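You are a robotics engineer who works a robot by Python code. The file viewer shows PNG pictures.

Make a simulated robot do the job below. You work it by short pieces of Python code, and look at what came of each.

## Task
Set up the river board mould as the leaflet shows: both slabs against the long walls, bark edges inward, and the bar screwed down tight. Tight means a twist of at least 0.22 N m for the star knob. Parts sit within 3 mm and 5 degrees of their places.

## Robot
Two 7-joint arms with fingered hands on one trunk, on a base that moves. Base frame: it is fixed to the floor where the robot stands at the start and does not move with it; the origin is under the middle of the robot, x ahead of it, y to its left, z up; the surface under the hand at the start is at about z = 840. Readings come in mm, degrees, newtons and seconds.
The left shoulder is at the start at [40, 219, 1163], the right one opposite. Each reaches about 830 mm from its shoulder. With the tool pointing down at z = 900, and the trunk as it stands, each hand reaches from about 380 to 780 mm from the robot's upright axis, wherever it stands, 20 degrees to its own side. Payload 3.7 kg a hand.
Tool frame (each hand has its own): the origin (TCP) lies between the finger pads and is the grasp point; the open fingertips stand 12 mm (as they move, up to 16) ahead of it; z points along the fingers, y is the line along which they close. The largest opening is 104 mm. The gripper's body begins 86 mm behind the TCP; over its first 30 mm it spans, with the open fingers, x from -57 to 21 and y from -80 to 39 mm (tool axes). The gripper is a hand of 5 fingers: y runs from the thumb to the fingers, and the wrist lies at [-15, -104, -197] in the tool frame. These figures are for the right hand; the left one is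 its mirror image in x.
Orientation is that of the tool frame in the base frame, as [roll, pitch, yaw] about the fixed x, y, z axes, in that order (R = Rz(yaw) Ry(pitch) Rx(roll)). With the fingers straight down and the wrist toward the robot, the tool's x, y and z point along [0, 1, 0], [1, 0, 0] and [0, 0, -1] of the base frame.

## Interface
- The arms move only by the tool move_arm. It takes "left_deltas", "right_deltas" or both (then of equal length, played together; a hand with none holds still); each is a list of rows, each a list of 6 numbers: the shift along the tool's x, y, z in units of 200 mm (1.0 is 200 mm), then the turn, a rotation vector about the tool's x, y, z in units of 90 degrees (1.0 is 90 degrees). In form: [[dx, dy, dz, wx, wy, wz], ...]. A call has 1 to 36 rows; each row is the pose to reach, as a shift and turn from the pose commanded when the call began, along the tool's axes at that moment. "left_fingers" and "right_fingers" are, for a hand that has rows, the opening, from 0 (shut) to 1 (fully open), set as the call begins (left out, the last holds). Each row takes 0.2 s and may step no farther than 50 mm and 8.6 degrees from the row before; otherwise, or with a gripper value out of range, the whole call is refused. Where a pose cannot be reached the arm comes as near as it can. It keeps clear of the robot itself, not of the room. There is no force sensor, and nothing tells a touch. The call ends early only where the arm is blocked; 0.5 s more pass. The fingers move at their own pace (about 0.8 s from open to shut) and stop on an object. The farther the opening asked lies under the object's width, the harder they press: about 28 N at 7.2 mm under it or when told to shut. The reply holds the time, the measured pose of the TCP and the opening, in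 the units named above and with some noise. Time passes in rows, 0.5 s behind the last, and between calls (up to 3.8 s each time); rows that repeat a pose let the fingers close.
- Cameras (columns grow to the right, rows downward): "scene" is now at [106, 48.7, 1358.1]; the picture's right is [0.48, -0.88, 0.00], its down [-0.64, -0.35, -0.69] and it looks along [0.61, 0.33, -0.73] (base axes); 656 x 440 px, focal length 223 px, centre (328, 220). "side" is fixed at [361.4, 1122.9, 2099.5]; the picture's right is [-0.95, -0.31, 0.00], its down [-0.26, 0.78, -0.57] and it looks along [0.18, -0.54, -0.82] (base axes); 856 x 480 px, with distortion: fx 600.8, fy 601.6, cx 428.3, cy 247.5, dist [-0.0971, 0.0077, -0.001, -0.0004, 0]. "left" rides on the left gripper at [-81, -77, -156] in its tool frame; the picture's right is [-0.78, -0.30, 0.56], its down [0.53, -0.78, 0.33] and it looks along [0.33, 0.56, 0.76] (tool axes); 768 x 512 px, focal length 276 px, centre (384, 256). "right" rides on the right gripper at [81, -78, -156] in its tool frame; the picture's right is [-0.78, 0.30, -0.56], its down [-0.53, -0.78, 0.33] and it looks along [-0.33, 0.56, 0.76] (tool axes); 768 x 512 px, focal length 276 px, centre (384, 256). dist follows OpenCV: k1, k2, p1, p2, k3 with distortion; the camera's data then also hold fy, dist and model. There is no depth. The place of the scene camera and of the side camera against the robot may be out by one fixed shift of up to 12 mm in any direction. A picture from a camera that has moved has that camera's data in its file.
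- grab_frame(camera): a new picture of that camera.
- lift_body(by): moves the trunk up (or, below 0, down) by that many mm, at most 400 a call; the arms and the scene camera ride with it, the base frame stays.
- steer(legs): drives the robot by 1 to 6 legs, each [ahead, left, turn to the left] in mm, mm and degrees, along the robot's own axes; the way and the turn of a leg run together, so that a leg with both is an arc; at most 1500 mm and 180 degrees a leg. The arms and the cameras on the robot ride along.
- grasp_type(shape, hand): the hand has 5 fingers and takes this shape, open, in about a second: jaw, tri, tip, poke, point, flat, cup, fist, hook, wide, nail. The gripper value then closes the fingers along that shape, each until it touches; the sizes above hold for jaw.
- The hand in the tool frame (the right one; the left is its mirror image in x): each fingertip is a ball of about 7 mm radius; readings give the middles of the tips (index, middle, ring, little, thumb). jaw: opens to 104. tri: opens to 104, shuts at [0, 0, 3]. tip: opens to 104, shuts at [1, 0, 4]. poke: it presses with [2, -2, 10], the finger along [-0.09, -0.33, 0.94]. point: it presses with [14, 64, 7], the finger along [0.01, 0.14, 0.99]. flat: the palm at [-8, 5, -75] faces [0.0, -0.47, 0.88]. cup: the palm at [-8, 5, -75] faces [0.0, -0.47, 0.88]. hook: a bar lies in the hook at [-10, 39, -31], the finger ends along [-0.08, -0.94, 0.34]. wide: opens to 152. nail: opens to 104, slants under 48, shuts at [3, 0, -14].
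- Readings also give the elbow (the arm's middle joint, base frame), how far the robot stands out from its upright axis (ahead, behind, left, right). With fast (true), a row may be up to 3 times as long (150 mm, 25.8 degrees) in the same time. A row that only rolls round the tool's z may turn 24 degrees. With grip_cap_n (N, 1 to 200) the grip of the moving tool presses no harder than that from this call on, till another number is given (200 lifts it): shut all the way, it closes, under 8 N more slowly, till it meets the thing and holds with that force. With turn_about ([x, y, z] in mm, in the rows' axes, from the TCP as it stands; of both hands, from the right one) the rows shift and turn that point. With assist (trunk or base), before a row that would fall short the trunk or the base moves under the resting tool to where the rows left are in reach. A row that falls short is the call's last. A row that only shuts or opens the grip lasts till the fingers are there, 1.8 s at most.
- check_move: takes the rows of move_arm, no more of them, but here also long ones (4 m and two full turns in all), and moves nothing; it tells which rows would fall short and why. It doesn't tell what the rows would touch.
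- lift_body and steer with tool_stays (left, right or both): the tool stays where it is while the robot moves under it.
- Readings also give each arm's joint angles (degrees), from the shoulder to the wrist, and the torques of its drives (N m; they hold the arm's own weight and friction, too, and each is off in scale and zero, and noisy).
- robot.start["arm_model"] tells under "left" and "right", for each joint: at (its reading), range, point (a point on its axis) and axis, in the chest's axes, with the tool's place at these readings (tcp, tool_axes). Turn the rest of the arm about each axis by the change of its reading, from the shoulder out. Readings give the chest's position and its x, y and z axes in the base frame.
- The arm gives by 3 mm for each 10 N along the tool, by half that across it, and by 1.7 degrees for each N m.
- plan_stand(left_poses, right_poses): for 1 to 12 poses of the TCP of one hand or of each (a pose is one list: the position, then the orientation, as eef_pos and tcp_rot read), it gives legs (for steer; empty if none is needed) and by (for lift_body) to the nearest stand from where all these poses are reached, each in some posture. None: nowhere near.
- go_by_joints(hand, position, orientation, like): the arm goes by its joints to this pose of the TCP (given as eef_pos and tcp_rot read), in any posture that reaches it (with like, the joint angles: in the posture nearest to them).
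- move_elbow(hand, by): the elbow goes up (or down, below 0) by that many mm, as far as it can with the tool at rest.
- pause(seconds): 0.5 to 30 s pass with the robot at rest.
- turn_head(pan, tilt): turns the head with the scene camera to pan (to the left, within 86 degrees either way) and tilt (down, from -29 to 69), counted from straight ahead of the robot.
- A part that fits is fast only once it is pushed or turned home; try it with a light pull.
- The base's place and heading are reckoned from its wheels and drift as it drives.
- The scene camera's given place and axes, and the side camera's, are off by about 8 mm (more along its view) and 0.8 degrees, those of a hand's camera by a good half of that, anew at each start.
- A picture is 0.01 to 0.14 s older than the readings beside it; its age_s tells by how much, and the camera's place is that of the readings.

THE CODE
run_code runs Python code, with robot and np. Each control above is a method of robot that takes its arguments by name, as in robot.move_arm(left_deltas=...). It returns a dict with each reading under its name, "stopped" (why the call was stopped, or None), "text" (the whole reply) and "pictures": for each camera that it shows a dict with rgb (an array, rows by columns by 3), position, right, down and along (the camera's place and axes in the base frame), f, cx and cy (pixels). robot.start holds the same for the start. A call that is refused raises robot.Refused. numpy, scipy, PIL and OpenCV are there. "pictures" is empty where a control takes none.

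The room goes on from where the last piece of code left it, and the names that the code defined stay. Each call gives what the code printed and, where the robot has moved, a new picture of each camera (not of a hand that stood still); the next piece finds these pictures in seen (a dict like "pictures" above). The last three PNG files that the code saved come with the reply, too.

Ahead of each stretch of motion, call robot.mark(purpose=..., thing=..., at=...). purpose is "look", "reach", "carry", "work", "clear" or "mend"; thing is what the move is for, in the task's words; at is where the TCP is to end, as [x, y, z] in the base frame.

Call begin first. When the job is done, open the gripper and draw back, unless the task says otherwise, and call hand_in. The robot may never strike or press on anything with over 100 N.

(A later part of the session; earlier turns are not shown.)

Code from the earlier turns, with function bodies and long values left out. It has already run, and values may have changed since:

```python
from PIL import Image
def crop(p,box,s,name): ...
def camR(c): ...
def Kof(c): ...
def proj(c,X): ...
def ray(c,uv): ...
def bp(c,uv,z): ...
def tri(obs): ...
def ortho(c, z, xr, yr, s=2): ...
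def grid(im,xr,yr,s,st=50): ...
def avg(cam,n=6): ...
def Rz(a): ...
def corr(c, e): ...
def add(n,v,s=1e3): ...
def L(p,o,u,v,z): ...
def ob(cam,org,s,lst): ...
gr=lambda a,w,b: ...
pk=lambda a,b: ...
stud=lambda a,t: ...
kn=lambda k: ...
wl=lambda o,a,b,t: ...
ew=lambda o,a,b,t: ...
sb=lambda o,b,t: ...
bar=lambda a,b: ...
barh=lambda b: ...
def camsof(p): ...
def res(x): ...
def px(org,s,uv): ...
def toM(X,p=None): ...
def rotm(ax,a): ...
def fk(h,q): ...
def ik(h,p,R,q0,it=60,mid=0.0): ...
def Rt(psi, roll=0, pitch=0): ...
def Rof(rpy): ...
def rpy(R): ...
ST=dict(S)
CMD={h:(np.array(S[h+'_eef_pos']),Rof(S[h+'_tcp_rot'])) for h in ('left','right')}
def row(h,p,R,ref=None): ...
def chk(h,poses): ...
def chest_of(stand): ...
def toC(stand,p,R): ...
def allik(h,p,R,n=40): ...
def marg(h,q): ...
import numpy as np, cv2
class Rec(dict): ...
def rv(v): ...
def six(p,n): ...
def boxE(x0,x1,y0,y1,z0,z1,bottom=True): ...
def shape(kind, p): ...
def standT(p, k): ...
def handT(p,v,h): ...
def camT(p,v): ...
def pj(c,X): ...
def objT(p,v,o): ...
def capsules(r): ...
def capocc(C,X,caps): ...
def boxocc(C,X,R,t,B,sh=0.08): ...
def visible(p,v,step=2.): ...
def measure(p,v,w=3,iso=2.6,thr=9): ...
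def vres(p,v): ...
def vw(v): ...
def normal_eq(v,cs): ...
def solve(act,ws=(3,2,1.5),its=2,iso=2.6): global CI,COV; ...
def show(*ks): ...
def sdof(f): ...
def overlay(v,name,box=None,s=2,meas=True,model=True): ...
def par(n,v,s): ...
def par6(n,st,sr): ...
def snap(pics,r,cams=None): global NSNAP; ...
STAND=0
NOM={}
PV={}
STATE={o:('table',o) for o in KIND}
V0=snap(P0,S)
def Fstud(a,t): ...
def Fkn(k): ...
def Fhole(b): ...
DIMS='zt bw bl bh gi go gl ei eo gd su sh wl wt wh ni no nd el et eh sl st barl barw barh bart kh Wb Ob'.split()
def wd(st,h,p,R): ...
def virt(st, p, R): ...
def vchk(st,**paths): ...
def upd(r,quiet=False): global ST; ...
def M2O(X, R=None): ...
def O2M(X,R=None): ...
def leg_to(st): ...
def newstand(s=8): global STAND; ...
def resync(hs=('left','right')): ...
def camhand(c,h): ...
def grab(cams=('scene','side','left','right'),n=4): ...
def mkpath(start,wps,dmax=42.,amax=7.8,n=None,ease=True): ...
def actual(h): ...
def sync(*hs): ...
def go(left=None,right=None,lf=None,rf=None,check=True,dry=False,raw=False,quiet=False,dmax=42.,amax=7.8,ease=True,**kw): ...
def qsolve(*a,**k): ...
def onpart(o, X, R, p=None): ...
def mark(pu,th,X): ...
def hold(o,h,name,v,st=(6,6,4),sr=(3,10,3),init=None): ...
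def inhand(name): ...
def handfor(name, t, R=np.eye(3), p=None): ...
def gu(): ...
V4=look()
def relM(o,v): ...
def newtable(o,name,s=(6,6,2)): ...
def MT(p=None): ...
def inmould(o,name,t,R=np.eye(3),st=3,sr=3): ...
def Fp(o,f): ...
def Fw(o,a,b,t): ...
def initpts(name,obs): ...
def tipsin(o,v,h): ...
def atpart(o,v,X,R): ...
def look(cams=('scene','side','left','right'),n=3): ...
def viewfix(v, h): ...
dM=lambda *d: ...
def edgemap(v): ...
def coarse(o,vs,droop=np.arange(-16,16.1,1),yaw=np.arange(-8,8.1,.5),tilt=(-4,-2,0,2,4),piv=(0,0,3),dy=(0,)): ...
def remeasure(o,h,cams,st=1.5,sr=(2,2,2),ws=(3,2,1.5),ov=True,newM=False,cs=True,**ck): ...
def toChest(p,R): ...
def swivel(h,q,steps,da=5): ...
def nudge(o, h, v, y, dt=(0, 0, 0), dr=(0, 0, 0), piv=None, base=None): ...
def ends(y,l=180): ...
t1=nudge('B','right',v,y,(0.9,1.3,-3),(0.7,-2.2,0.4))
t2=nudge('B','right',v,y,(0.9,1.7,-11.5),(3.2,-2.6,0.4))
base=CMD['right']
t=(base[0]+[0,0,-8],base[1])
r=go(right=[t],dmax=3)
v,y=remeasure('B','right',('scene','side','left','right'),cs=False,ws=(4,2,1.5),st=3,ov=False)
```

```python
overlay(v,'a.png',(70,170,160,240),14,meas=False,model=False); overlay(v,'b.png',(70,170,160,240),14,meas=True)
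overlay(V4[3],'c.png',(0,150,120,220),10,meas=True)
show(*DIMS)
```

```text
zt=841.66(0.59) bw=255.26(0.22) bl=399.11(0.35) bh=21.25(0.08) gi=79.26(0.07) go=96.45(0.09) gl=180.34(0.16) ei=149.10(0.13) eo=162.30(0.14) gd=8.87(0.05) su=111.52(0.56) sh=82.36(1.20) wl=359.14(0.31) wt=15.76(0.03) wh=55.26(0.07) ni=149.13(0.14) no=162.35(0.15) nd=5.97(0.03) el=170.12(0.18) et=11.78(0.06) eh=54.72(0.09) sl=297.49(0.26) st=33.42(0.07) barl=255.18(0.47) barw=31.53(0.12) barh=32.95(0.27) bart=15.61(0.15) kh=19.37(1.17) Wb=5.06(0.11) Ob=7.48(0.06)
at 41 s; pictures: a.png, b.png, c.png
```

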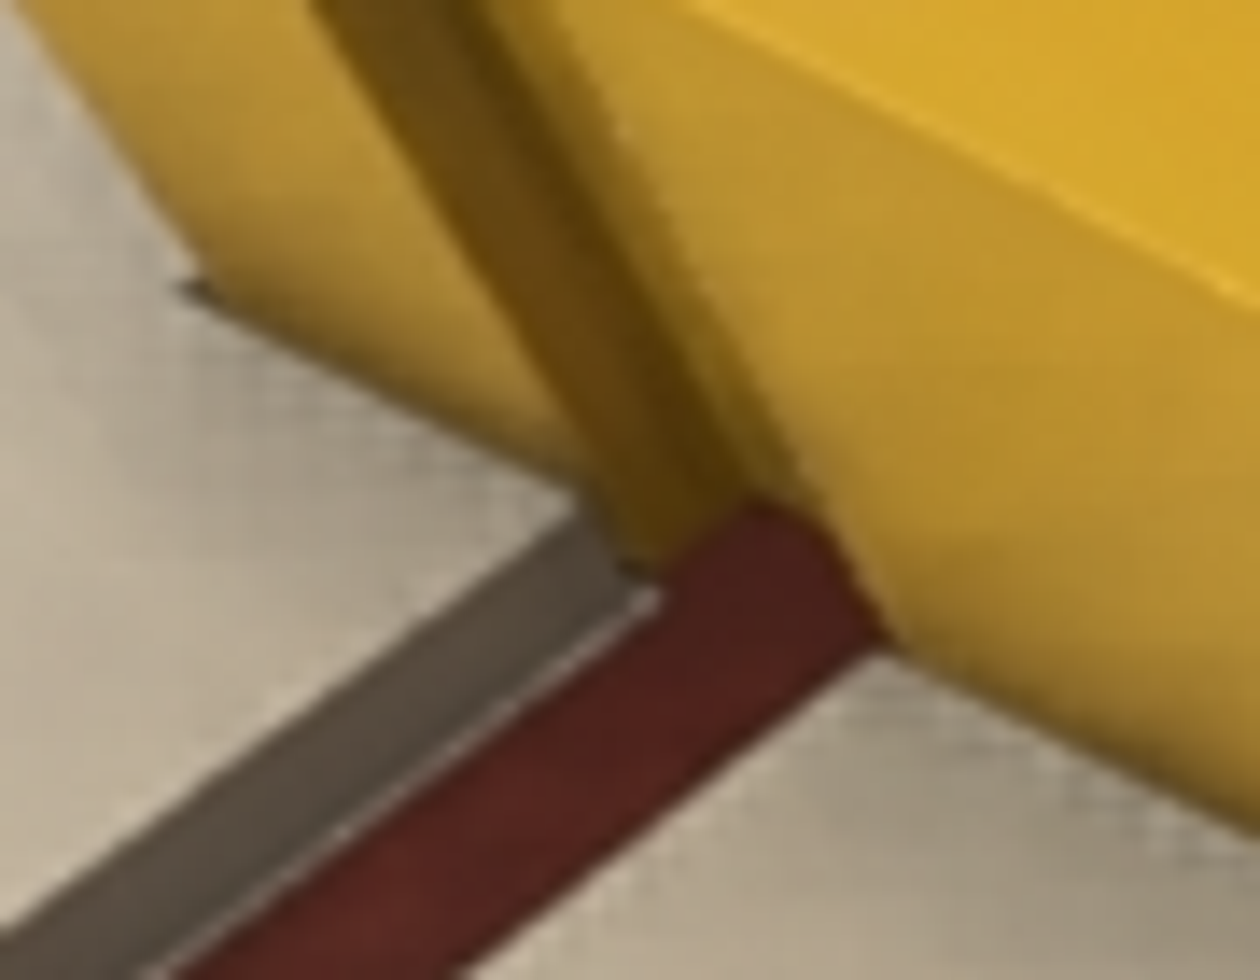

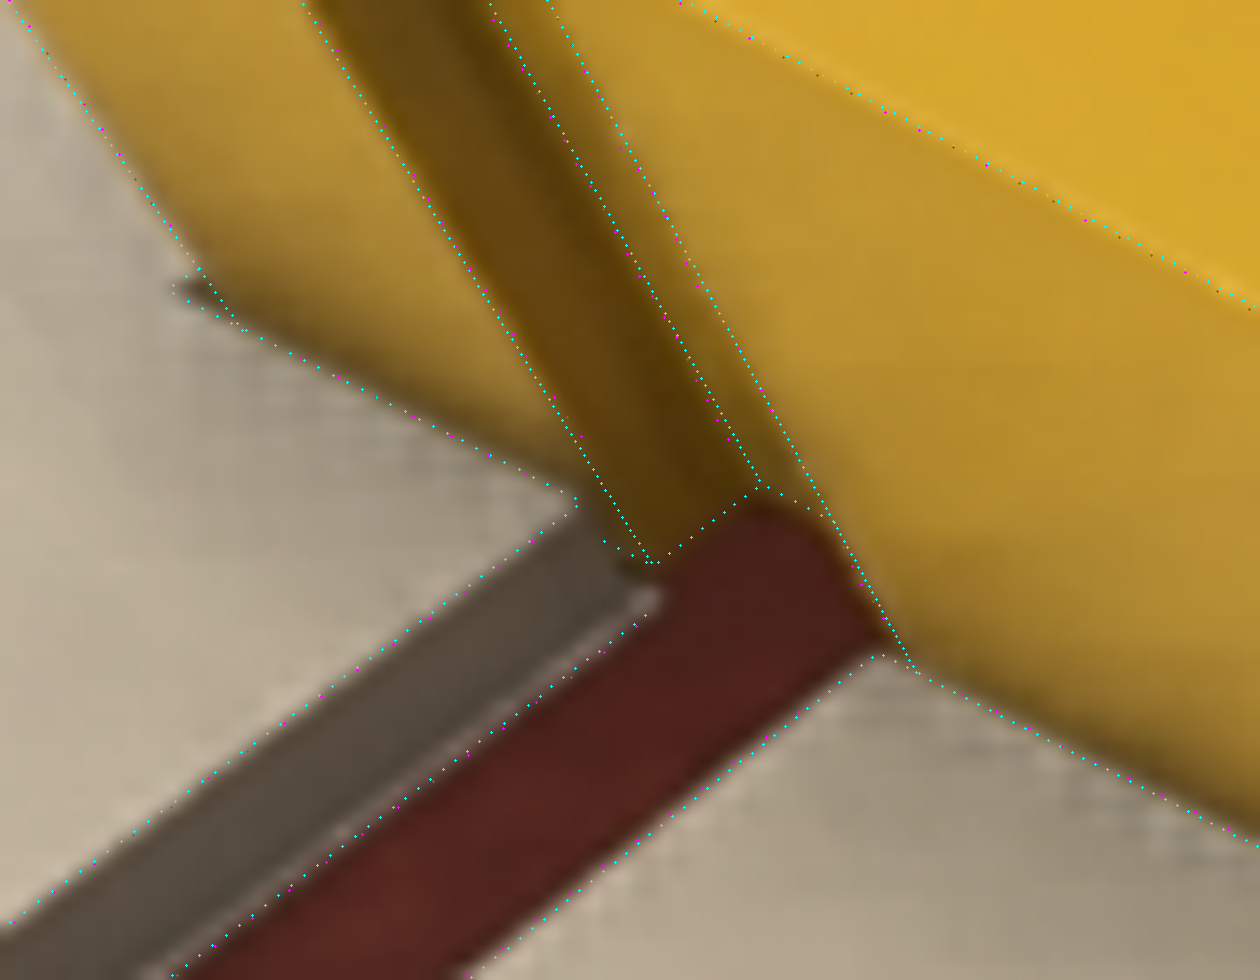

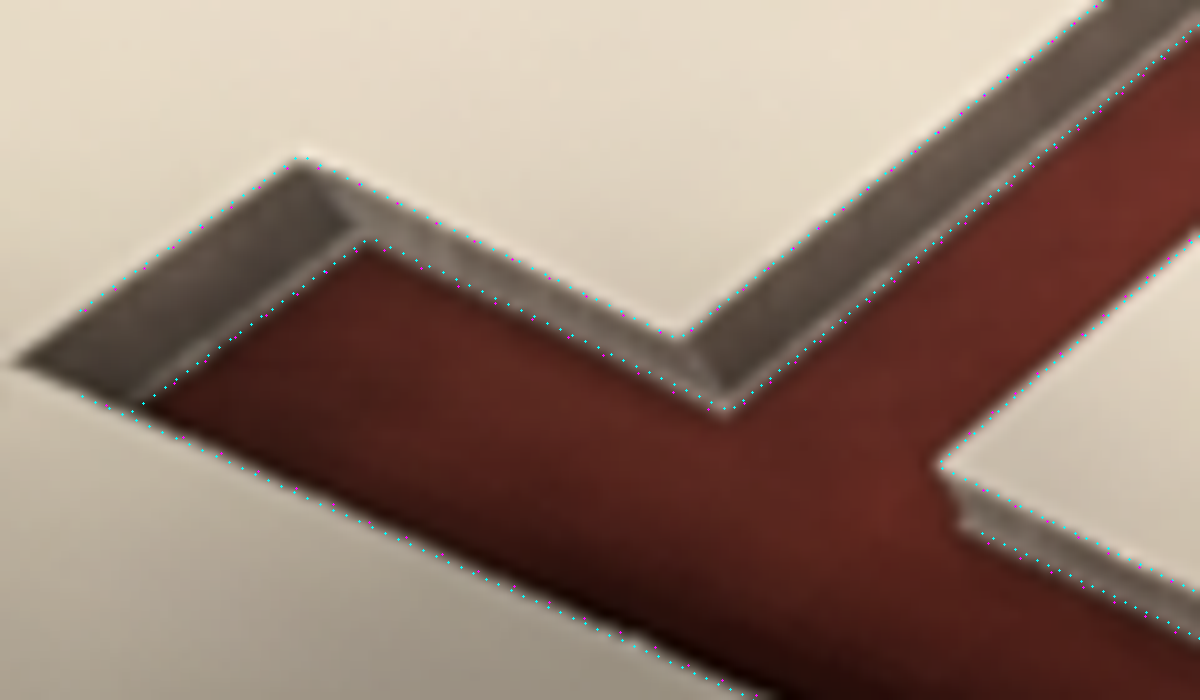

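```python
up=lambda P_,z:(P_[0]+[0,0,z],P_[1])
r=go(right=[up(base,z) for z in (-11,-13,-13,-8,-3,1,3.5)],raw=True); print(r['right_fingertips'])
v,y=remeasure('B','right',('scene','side','left','right'),droop=np.arange(-3,3.1,.5),yaw=np.arange(-1,1.1,.5),tilt=(-1,0,1),ws=(5,3,1.5),st=3,ov=False); print(ends(y),PV['gd'])
```

```text
t 43.4 stopped None
right 7 rows; at M [ 89.2 -19.  896.9] off cmd (M axes) [0.27, -0.27, -1.05] [-0.16, 0.08, 0.13] open 11.4 q [90.8, 10.1, -104.6, 98.9, -131.1, 63.8, -83.8] tau [18.54, -1.15, 8.16, 0.05, -0.89, 0.12, 0.06]
[[6.4, 11.7, 3.6], [-11.6, 12.4, 3.9], [-27.5, 10.0, 0.8], [-41.8, 10.4, -12.2], [-0.2, -14.2, 2.5]]
  coarse: droop -1.5 yaw 0.0 tilt -1 dy 0
  view 60 scene 794 med|r| 0.12 {'A': '54:0.12', 'B': '73:0.10', 'E1': '5:0.21', 'E2': '68:0.12', 'M': '431:0.10', 'O': '8:0.16', 'W': '155:0.23'}
  view 61 side 1038 med|r| 0.08 {'A': '239:0.07', 'B': '67:0.10', 'BAR': '49:0.04', 'E1': '121:0.10', 'E2': '29:0.06', 'M': '292:0.10', 'O': '207:0.09', 'W': '34:0.12'}
  view 62 left 951 med|r| 0.09 {'A': '245:0.10', 'B': '171:0.15', 'E1': '97:0.18', 'M': '210:0.07', 'O': '228:0.05'}
  view 63 right 1306 med|r| 0.10 {'A': '336:0.14', 'B': '330:0.13', 'E1': '134:0.10', 'M': '348:0.07', 'O': '158:0.13'}
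B in mould: [88.5, 0.51, 17.2, -1.08, -0.56, -0.08] sd [0.23, 0.16, 0.44, 0.16, 0.13, 0.07]
  TCP [-0.5 20.6 38.2]  index [-12.   13.2  35.9]  middle [-13.3  30.8  32.2]  ring [-11.4  47.   32.2]  little [-12.4  63.5  42.2]  thumb [13.7 20.8 35.7]
  tool turn in part frame [-178.    10.9   -0. ]
[[88.7, 180.5, -7.5], [88.3, -179.5, -0.7]] 8.877891752845205
at 43 s; pictures: scene, right, side
```

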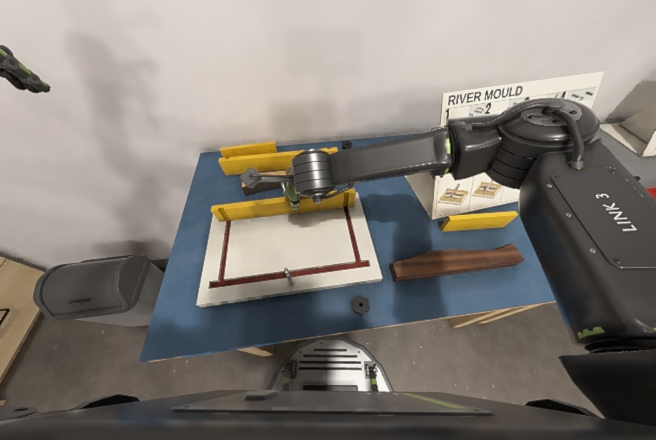

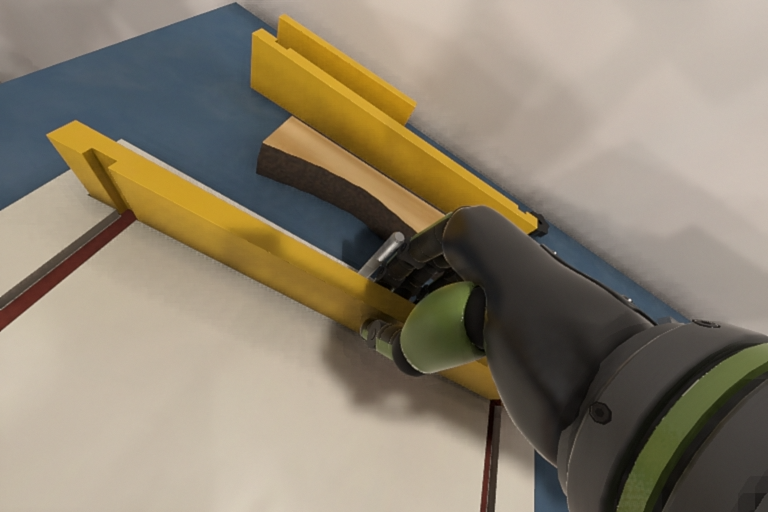

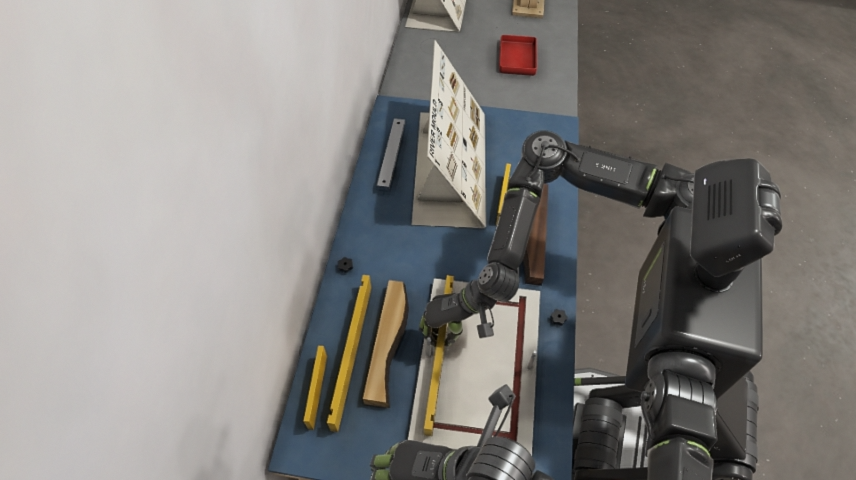

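```python
r=go(right=[up(base,1),up(base,-1.5),up(base,-3)],raw=True)
park=M2O((-10,-330,1010),Rt(5))
mark('clear','long wall',park[0])
r=go(right=[up(base,-1)],raw=True,rf=0.36); print(r['right_fingertips'])
inmould('B','Bf',(gu(),0,13.6),Rz(180),st=(1,1,1),sr=(.5,2,.3))
vs=look(); solve(vs); relM('B',vs[-1])
# thumb outline from the first scene picture
c=camT(PV,V0[0]); X,Q=V0[0]['hand']['right']; xs=np.arange(60,-70,-.2); zs=np.arange(-130,20,.2); Xg,Zg=np.meshgrid(xs,zs)
uv=pj(c,np.stack([Xg.ravel(),np.interp(Zg.ravel(),[-90,-60,0],[-45,-52,-59]),Zg.ravel()],1)@Q.T+X).astype(np.float32)-.5
im=cv2.remap(c['rgb'],uv[:,0].reshape(Xg.shape),uv[:,1].reshape(Xg.shape),cv2.INTER_CUBIC)
Image.fromarray(grid(im,(-20,130),(-70,60),5,10)).save('a.png')
```

```text
t 44.3 stopped None
right 3 rows; at M [ 87.8 -19.3 893.4] off cmd (M axes) [-1.16, -0.64, 1.98] [-0.2, 0.02, 0.05] open 12.0 q [90.2, 10.0, -105.0, 98.6, -132.0, 63.4, -83.6] tau [15.63, -1.79, 6.08, 0.12, -0.52, 0.0, 0.06]
t 44.9 stopped None
right 1 rows; at M [ 88.8 -19.4 892.5] off cmd (M axes) [-0.09, -0.65, -0.93] [-0.24, 0.12, 0.08] open 17.0 q [90.3, 10.0, -105.0, 98.6, -131.7, 63.5, -83.6] tau [16.63, -1.79, 6.75, 0.47, -0.88, 0.2, 0.1]
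[[6.1, 14.2, 3.7], [-11.5, 14.8, 4.5], [-28.3, 14.0, 1.4], [-41.8, 13.5, -12.1], [-0.7, -16.9, 3.1]]
  view 64 scene 767 med|r| 0.12 {'A': '56:0.12', 'B': '71:0.10', 'E1': '5:0.20', 'E2': '64:0.12', 'M': '412:0.09', 'O': '5:0.16', 'W': '154:0.23'}
  view 65 side 1040 med|r| 0.08 {'A': '239:0.08', 'B': '65:0.08', 'BAR': '49:0.04', 'E1': '121:0.10', 'E2': '31:0.06', 'M': '293:0.10', 'O': '207:0.09', 'W': '35:0.12'}
  view 66 left 935 med|r| 0.07 {'A': '245:0.09', 'B': '151:0.07', 'E1': '97:0.14', 'M': '214:0.06', 'O': '228:0.07'}
  view 67 right 1412 med|r| 0.09 {'A': '341:0.12', 'B': '413:0.11', 'E1': '135:0.08', 'M': '358:0.06', 'O': '165:0.12'}
B in mould: [88.3, 0.69, 13.55, 0.08, -0.19, -0.12] sd [0.27, 0.15, 0.38, 0.14, 0.15, 0.07]
at 45 s; pictures: scene, right, side, a.png
```

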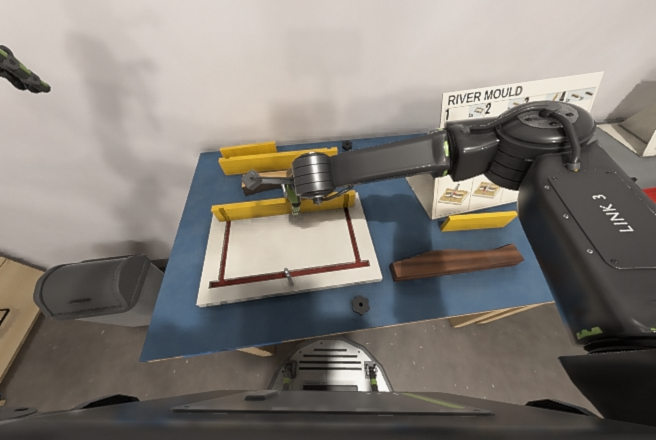

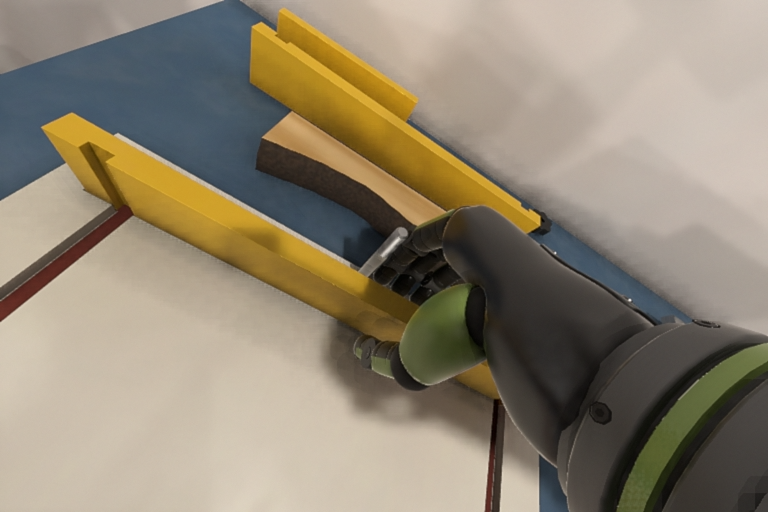

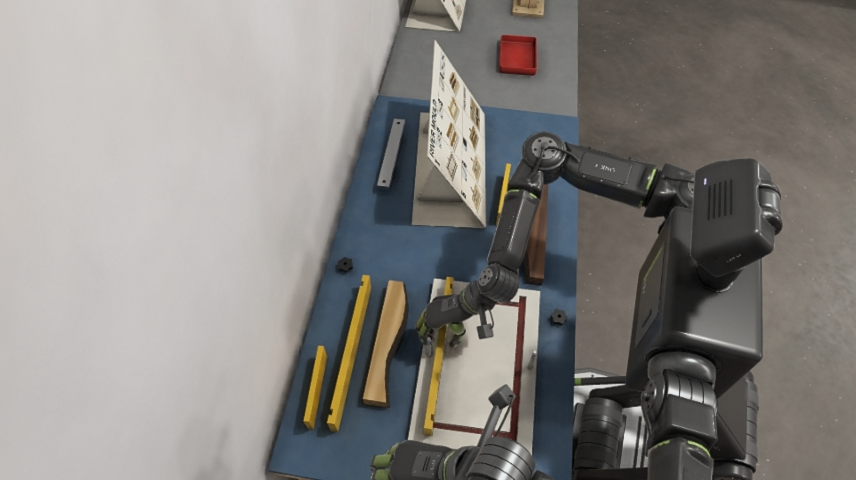

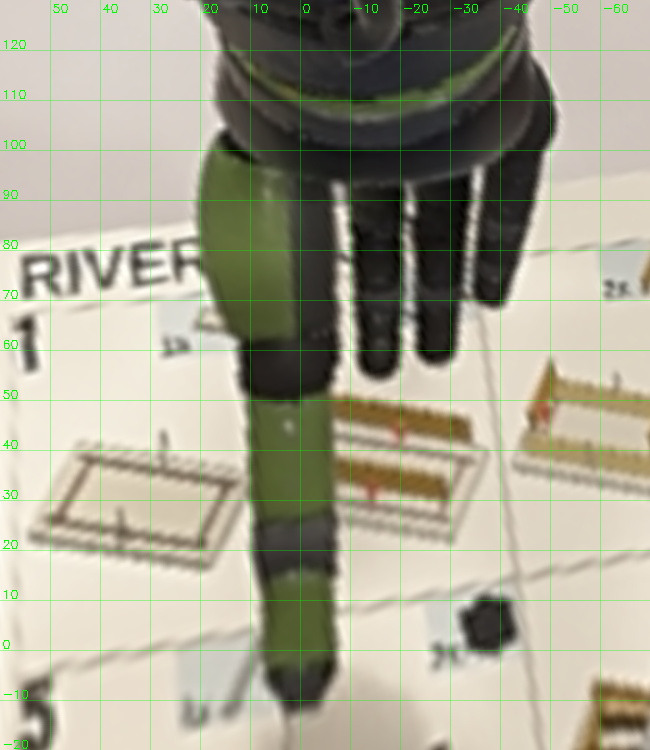

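```python
r=upd(robot.lift_body(by=66)); sync(); print(r['chest position'],r['trunk travel left (down, up)'],O2M(CMD['right'][0]))
park=M2O((-30,-305,1000),Rt(0))
r=go(right=[M2O((60,-110,1000),Rt(0)),park],rf=0.4)
preA=onpart('A',(0,-17,100),Rt(0)); print(O2M(preA[0]))
def simj(h,q0,q1,n=10):
    ca=np.array(ST['chest axes']).T
    for f in np.linspace(0,1,n+1):
        P_,R_,pts,_=fk(h,np.array(q0)*(1-f)+np.array(q1)*f); w=lambda a:O2M(ca@a+ST['chest position']).round(0)
        print('  tcp',w(P_),'wrist',w(pts[5]),'elbow',w(pts[3]),'z',(ca@R_)[:,2])
qA,e=ik('left',*toChest(*preA),[85,20,-112,55,70,-52,55]); print(qA,e); simj('left',ST['left_joint angles'],qA)
```

```text
t 46.6 stopped None
[48.0, 466.2, 1227.1] [-466.0, 5.0] [ 88.4 -19.1 956.8]
t 49.0 stopped None
right 10 rows; at M [ -32.8 -305.6  996.6] off cmd (M axes) [-2.81, -0.62, -3.43] [0.23, -0.29, -0.25] open 41.5 q [104.2, 65.2, -114.3, 137.0, -131.2, 63.9, -104.6] tau [11.34, -3.5, 6.06, 0.26, -0.68, 0.1, 0.06]
[285.4  -2.5 941.7]
[  90.9   20.6 -111.    63.7   64.6  -51.7   67.2] 0.1707346863653551
  tcp [  73.  335. 1252.] wrist [ -28.  365. 1449.] elbow [-272.  465. 1320.] z [ 0.  0. -1.]
  tcp [  90.  367. 1196.] wrist [  -9.  415. 1390.] elbow [-271.  476. 1272.] z [ 0.  -0.2 -1. ]
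  tcp [ 111.  372. 1131.] wrist [  16.  439. 1322.] elbow [-259.  476. 1226.] z [ 0.  -0.3 -0.9]
  tcp [ 135.  348. 1066.] wrist [  49.  432. 1255.] elbow [-234.  466. 1185.] z [-0.  -0.5 -0.9]
  tcp [ 160.  301. 1009.] wrist [  85.  397. 1196.] elbow [-201.  447. 1154.] z [-0.  -0.5 -0.8]
  tcp [182. 238. 964.] wrist [ 119.  341. 1152.] elbow [-163.  420. 1134.] z [-0.1 -0.6 -0.8]
  tcp [200. 170. 932.] wrist [ 148.  270. 1125.] elbow [-122.  386. 1128.] z [-0.2 -0.5 -0.8]
  tcp [215. 107. 913.] wrist [ 167.  195. 1113.] elbow [ -84.  346. 1136.] z [-0.2 -0.5 -0.9]
  tcp [231.  55. 906.] wrist [ 176.  123. 1112.] elbow [ -51.  303. 1157.] z [-0.2 -0.4 -0.9]
  tcp [253.  19. 914.] wrist [ 180.   62. 1121.] elbow [ -27.  259. 1188.] z [-0.1 -0.2 -1. ]
  tcp [285.  -2. 942.] wrist [ 181.   13. 1139.] elbow [ -14.  214. 1227.] z [ 0. -0. -1.]
at 49 s; pictures: scene, right, left, side
```

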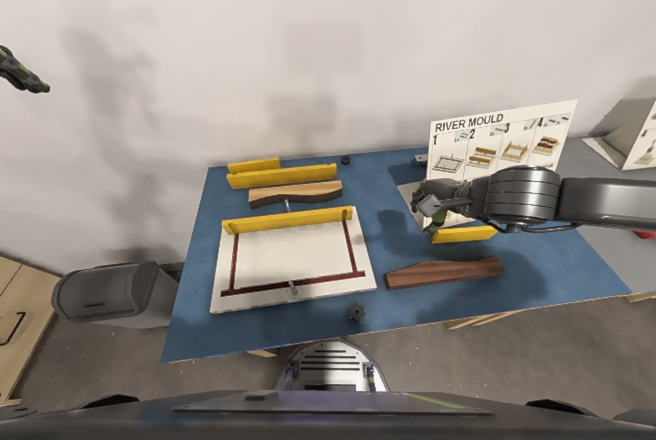

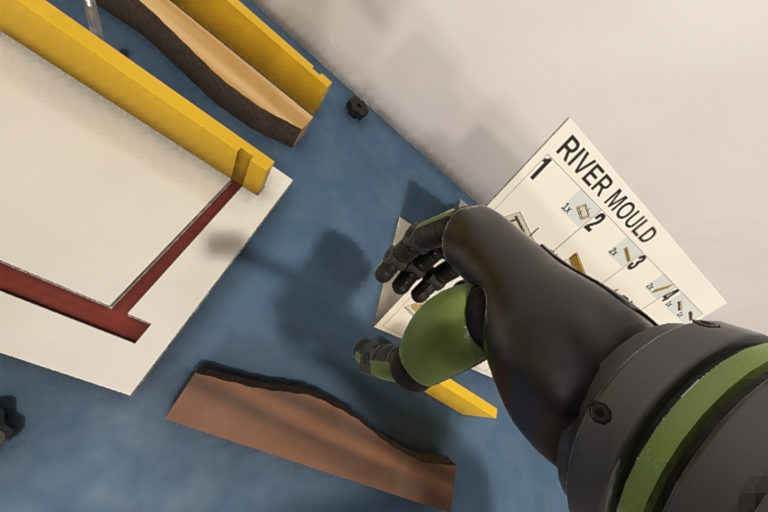

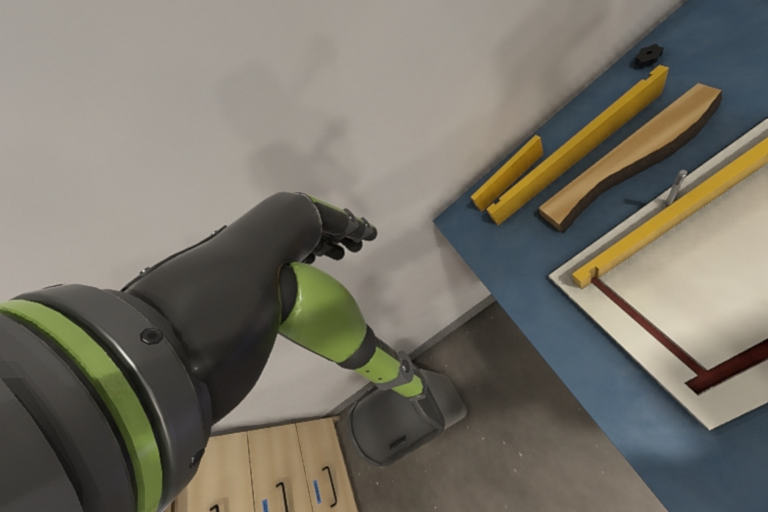

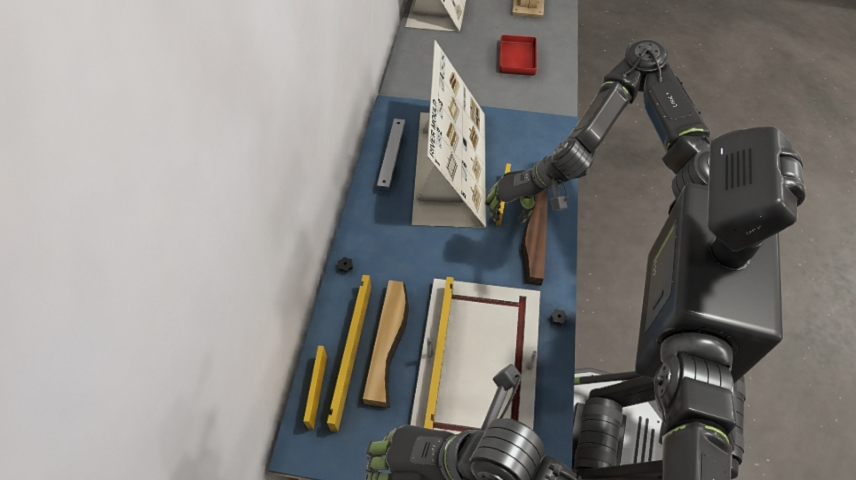

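```python
vs=look(); solve(vs,ws=(4,2,1.5)); relM('B',vs[-1])
hiA=M2O((255,20,1010),Rt(0))
qA,e=ik('left',*toChest(*hiA),[95,25,-108,65,65,-58,65]); print(qA,e); simj('left',ST['left_joint angles'],qA,8)
```

```text
view 68 scene 820 med|r| 0.09 {'A': '99:0.12', 'B': '123:0.13', 'BAR': '9:0.12', 'E1': '6:0.07', 'E2': '66:0.09', 'M': '251:0.07', 'O': '98:0.09', 'W': '168:0.13'}
  view 69 side 1099 med|r| 0.08 {'A': '239:0.07', 'B': '82:0.09', 'BAR': '49:0.04', 'E1': '121:0.10', 'E2': '33:0.14', 'M': '285:0.08', 'O': '211:0.08', 'W': '79:0.12'}
  view 70 left 931 med|r| 0.07 {'A': '230:0.08', 'B': '158:0.07', 'E1': '102:0.08', 'M': '210:0.06', 'O': '231:0.08'}
  view 71 right 962 med|r| 0.13 {'A': '72:0.13', 'B': '209:0.12', 'BAR': '7:0.04', 'E2': '18:0.04', 'M': '273:0.08', 'O': '164:0.14', 'W': '219:0.22'}
B in mould: [88.31, 0.62, 13.57, 0.1, -0.19, -0.11] sd [0.19, 0.1, 0.21, 0.07, 0.13, 0.05]
[  98.1   29.4 -107.5   78.8   64.8  -60.4   68.7] 0.06516606269606141
  tcp [  73.  335. 1252.] wrist [ -28.  365. 1449.] elbow [-272.  465. 1320.] z [ 0.  0. -1.]
  tcp [  89.  365. 1190.] wrist [ -11.  414. 1385.] elbow [-272.  476. 1267.] z [ 0.  -0.2 -1. ]
  tcp [ 112.  355. 1123.] wrist [  19.  425. 1315.] elbow [-253.  474. 1217.] z [-0.  -0.4 -0.9]
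  tcp [ 141.  310. 1064.] wrist [  59.  397. 1253.] elbow [-218.  459. 1178.] z [-0.  -0.5 -0.9]
  tcp [ 169.  240. 1021.] wrist [ 100.  337. 1210.] elbow [-172.  433. 1157.] z [-0.1 -0.5 -0.9]
  tcp [191. 162. 995.] wrist [ 132.  256. 1189.] elbow [-123.  397. 1155.] z [-0.1 -0.5 -0.9]
  tcp [208.  93. 985.] wrist [ 149.  171. 1186.] elbow [ -79.  355. 1175.] z [-0.2 -0.4 -0.9]
  tcp [227.  44. 988.] wrist [ 153.   94. 1193.] elbow [ -45.  309. 1213.] z [-0.1 -0.2 -1. ]
  tcp [ 255.   20. 1010.] wrist [ 150.   35. 1207.] elbow [ -27.  261. 1264.] z [ 0. -0. -1.]
at 49 s; pictures: none, as the robot has not moved
```

```python
gA=onpart('A',(0,-16,38),Rt(0)); preA=onpart('A',(0,-16,88),Rt(0))
mark('reach','long wall',gA[0])
r=upd(robot.go_by_joints(hand='left',position=[float(a) for a in hiA[0]],orientation=[float(a) for a in rpy(hiA[1])],like=[float(a) for a in qA])); print(r['left_joint angles'],r['chest position'])
sync('left'); print(O2M(CMD['left'][0]))
r=go(left=[(hiA[0]*.35+preA[0]*.65+[0,0,22],preA[1]),preA],lf=0.36,dmax=22)
vs=look(); solve(vs,ws=(5,3,1.5)); show('left'); vA=vs[2]
overlay(vA,'b.png',(168,0,768,512),2,meas=False)
```

```text
t 54.0 stopped None
[95.3, 30.7, -102.7, 80.0, 62.0, -63.0, 67.7] [48.0, 463.8, 1230.2]
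[ 255.4   18.7 1010.6]
t 55.5 stopped None
left 6 rows; at M [285.5  -0.4 929.2] off cmd (M axes) [0.06, 1.11, -0.51] [0.33, -0.14, 0.53] open 36.4 q [87.3, 22.0, -105.2, 64.8, 59.1, -54.6, 67.2] tau [18.05, -0.01, 4.1, -0.36, -0.95, 0.38, 0.03]
  view 72 scene 827 med|r| 0.09 {'A': '90:0.13', 'B': '127:0.14', 'BAR': '8:0.11', 'E1': '12:0.11', 'E2': '70:0.12', 'M': '252:0.07', 'O': '98:0.09', 'W': '170:0.13'}
  view 73 side 874 med|r| 0.09 {'A': '119:0.10', 'B': '38:0.06', 'BAR': '49:0.04', 'E1': '118:0.11', 'E2': '34:0.12', 'M': '320:0.09', 'O': '117:0.10', 'W': '79:0.13'}
  view 74 left 926 med|r| 0.11 {'A': '385:0.10', 'E1': '8:0.12', 'M': '1:0.79', 'O': '532:0.18'}
  view 75 right 994 med|r| 0.13 {'A': '71:0.10', 'B': '201:0.13', 'BAR': '10:0.08', 'E2': '19:0.04', 'M': '279:0.11', 'O': '163:0.13', 'W': '251:0.18'}
left0=2.44(0.47) left1=5.44(0.37) left2=-5.35(0.49) left3=0.01(0.04) left4=0.02(0.04) left5=0.13(0.04)
at 56 s; pictures: scene, left, side, b.png
```

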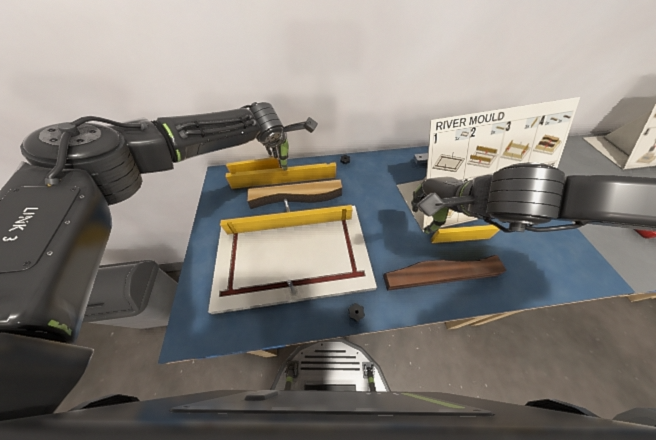

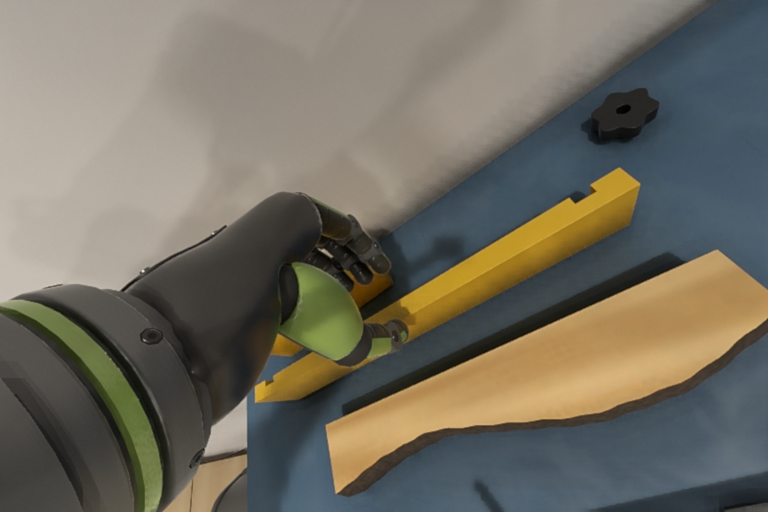

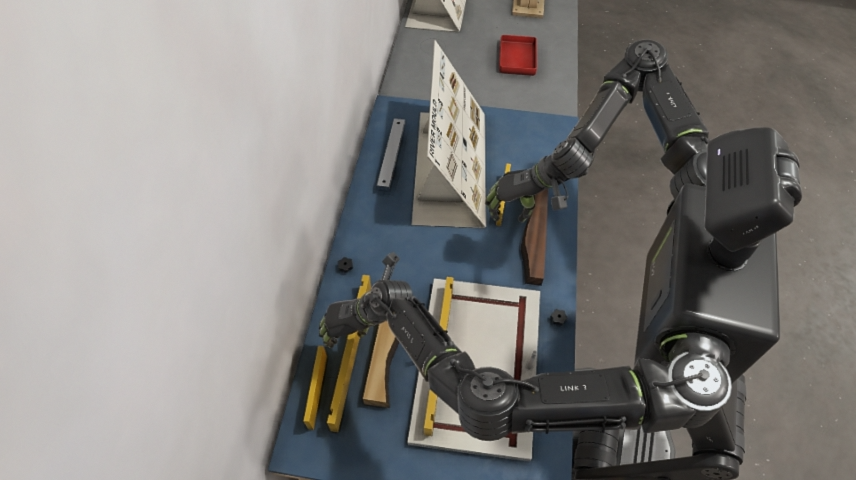

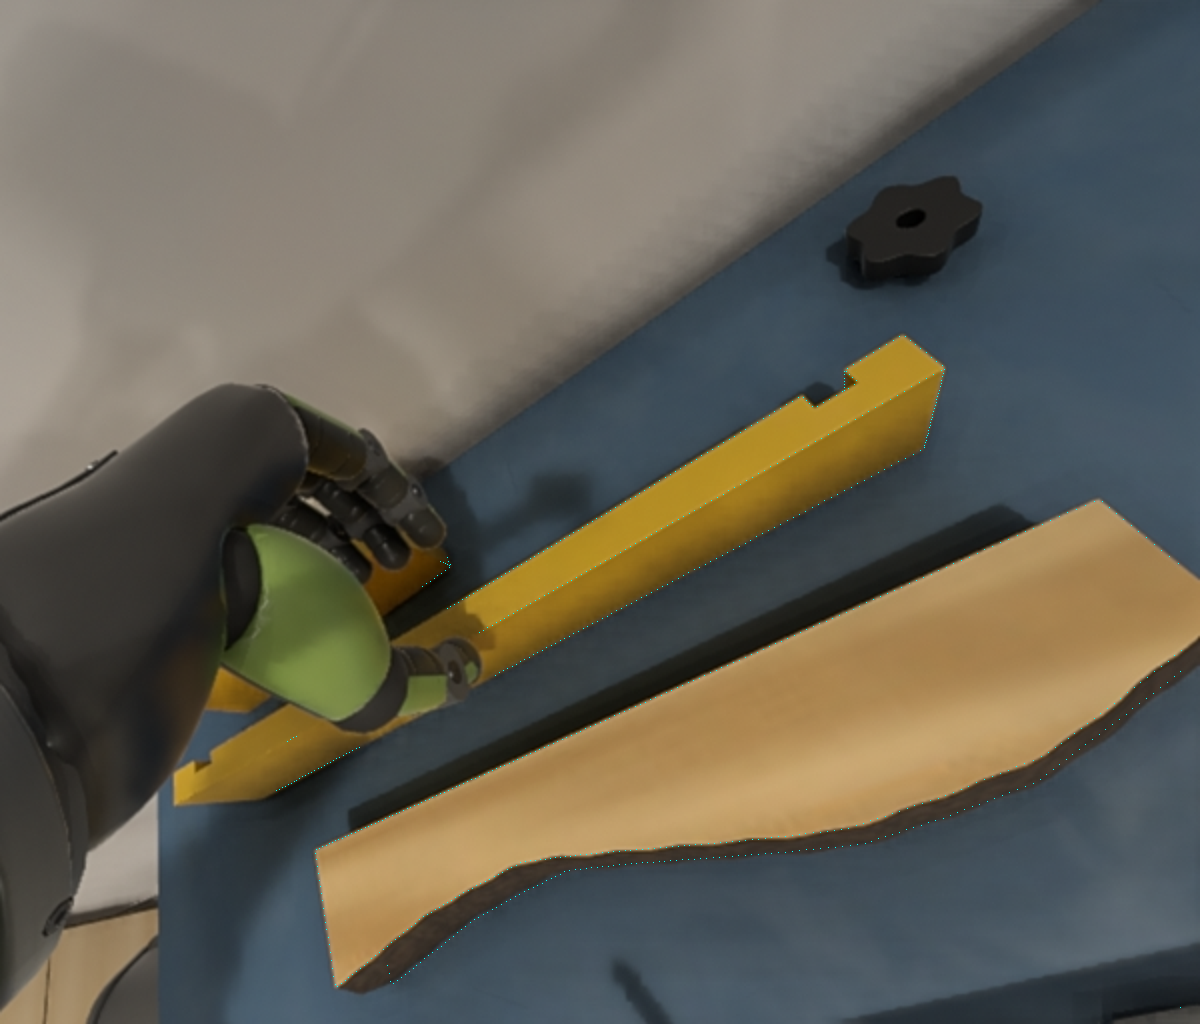

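```python
vA['pts']=[(np.array([168+910/2,218/2]),Fkn('K2'),.6)]; qsolve([vA],ws=(1.5,))
sync('left'); fx=viewfix(vA,'left'); gA=fx(onpart('A',(0,-16,38),Rt(0)))
z0=PV['zt']+13.6+38
print(chk('left',[gA,up(gA,60),M2O((230,-10,1020),Rt(-3)),M2O((50,-16,1020),Rt(-4,-3)),M2O((-60,-16,950),Rt(-4,-4)),M2O((-88,-16,z0+20),Rt(-4,-5)),M2O((-88,-16,z0),Rt(-4,-5))]))
print(chk('left',[gA,up(gA,60),M2O((230,-10,1020),Rt(-3)),M2O((50,-16,1020),Rt(-4,3)),M2O((-60,-16,950),Rt(-4,4)),M2O((-88,-16,z0+20),Rt(-4,5)),M2O((-88,-16,z0),Rt(-4,5))]))
print(Rt(0,5)[:,0])
```

```text
every row is in reach
every row is in reach
[0.  1.  0.1]
at 56 s; pictures: scene, side
```

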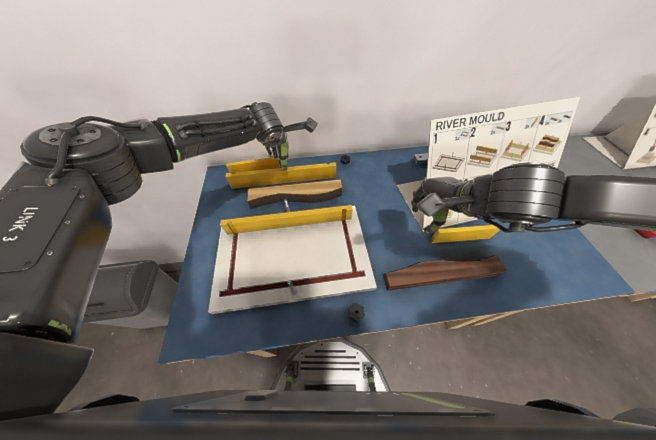

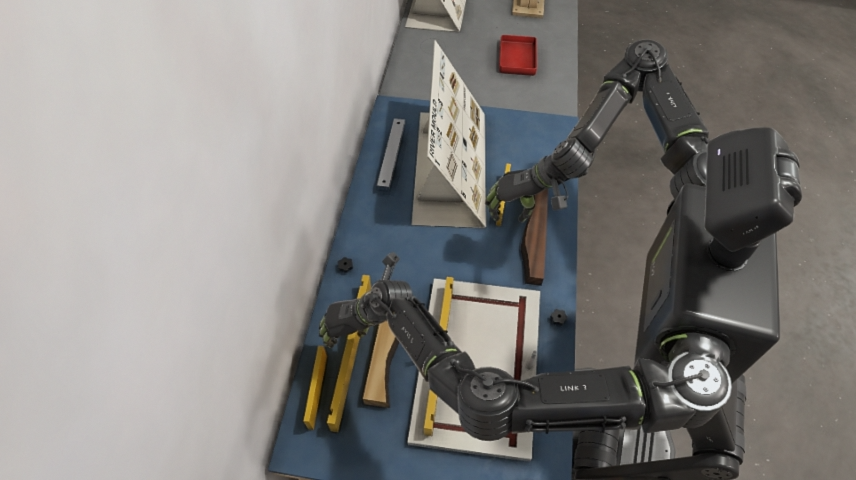

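```python
r=go(left=[gA],dmax=25)
r=go(left=[gA,gA],raw=True,lf=0.085); print(r['left_fingertips'])
def holdnow(o,h,name):
    X,Q=actual(h); Rs,ts=standT(PV,STAND); Rh,th=Rs@Q,Rs@X+ts
    Ro,to=objT(PV,dict(state=STATE),o); NOM[name]=(Rh.T@Ro,Rh.T@(to-th)); par6(name,2,2); STATE[o]=('held',h,name)
holdnow('A','left','gA0')
mark('carry','long wall',M2O((-gu(),-16,z0)))
r=go(left=[up(gA,35),(gA[0]+dM(-18,-3,88),gA[1])],dmax=24); print(r['left_fingertips'])
v,y=remeasure('A','left',('scene','side','left','right'),droop=np.arange(-10,10.1,1),yaw=np.arange(-8,8.1,.5),tilt=(-3,0,3),ws=(4,2,1.5))
```

```text
t 56.8 stopped None
left 4 rows; at M [285.6  -2.7 880.2] off cmd (M axes) [-0.44, -1.19, 1.04] [-0.13, 0.06, -0.08] open 36.3 q [82.5, 19.8, -107.1, 60.1, 56.8, -49.2, 68.6] tau [18.21, 0.05, 3.78, -0.21, -0.85, 0.3, 0.05]
t 58.3 stopped None
left 2 rows; at M [285.8  -2.5 880. ] off cmd (M axes) [-0.3, -1.05, 0.89] [-0.2, 0.03, -0.14] open 12.2 q [82.5, 19.9, -107.1, 60.2, 56.7, -49.1, 68.6] tau [18.6, -0.13, 3.96, -0.48, -0.83, 0.37, 0.05]
[[-5.3, 13.2, 4.6], [11.0, 13.1, 2.7], [28.3, 10.5, 0.4], [41.8, 11.2, -12.3], [-1.6, -13.3, 2.9]]
t 60.1 stopped None
left 6 rows; at M [268.   -2.7 967. ] off cmd (M axes) [-0.07, 1.76, -0.18] [-0.09, -0.02, -0.12] open 13.3 q [91.2, 25.2, -104.3, 73.0, 59.8, -59.0, 69.1] tau [18.3, -0.96, 5.56, -0.84, -1.04, 0.46, -0.05]
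[[-5.3, 13.2, 4.6], [11.0, 13.1, 2.7], [26.6, 11.2, 0.4], [42.0, 12.6, -13.5], [-0.8, -12.4, 2.3]]
  coarse: droop -5.0 yaw -4.5 tilt 0 dy 0
  view 76 scene 872 med|r| 0.09 {'A': '112:0.08', 'B': '120:0.13', 'BAR': '8:0.13', 'E1': '3:0.23', 'E2': '68:0.10', 'M': '251:0.06', 'O': '140:0.09', 'W': '170:0.12'}
  view 77 side 886 med|r| 0.09 {'A': '148:0.11', 'B': '31:0.06', 'BAR': '49:0.03', 'E1': '111:0.09', 'E2': '36:0.11', 'M': '301:0.09', 'O': '130:0.09', 'W': '80:0.13'}
  view 78 left 1094 med|r| 0.13 {'A': '435:0.12', 'M': '163:0.36', 'O': '496:0.15'}
  view 79 right 977 med|r| 0.11 {'A': '33:0.07', 'B': '198:0.12', 'BAR': '12:0.06', 'E2': '18:0.05', 'M': '277:0.08', 'O': '218:0.11', 'W': '221:0.18'}
A in mould: [266.9, 9.79, 84.92, -5.51, 0.67, 3.64] sd [0.22, 0.18, 0.27, 0.1, 0.15, 0.06]
  TCP [ -0.8 -17.   39.3]  index [ 12.1 -22.8  34.4]  middle [13.1 -6.8 37.8]  ring [12.2  8.6 41.5]  little [14.5 22.6 56.8]  thumb [-13.2 -16.7  36.9]
  tool turn in part frame [-4.   5.3 -0.4]
at 60 s; pictures: scene, left, side, b.png
```

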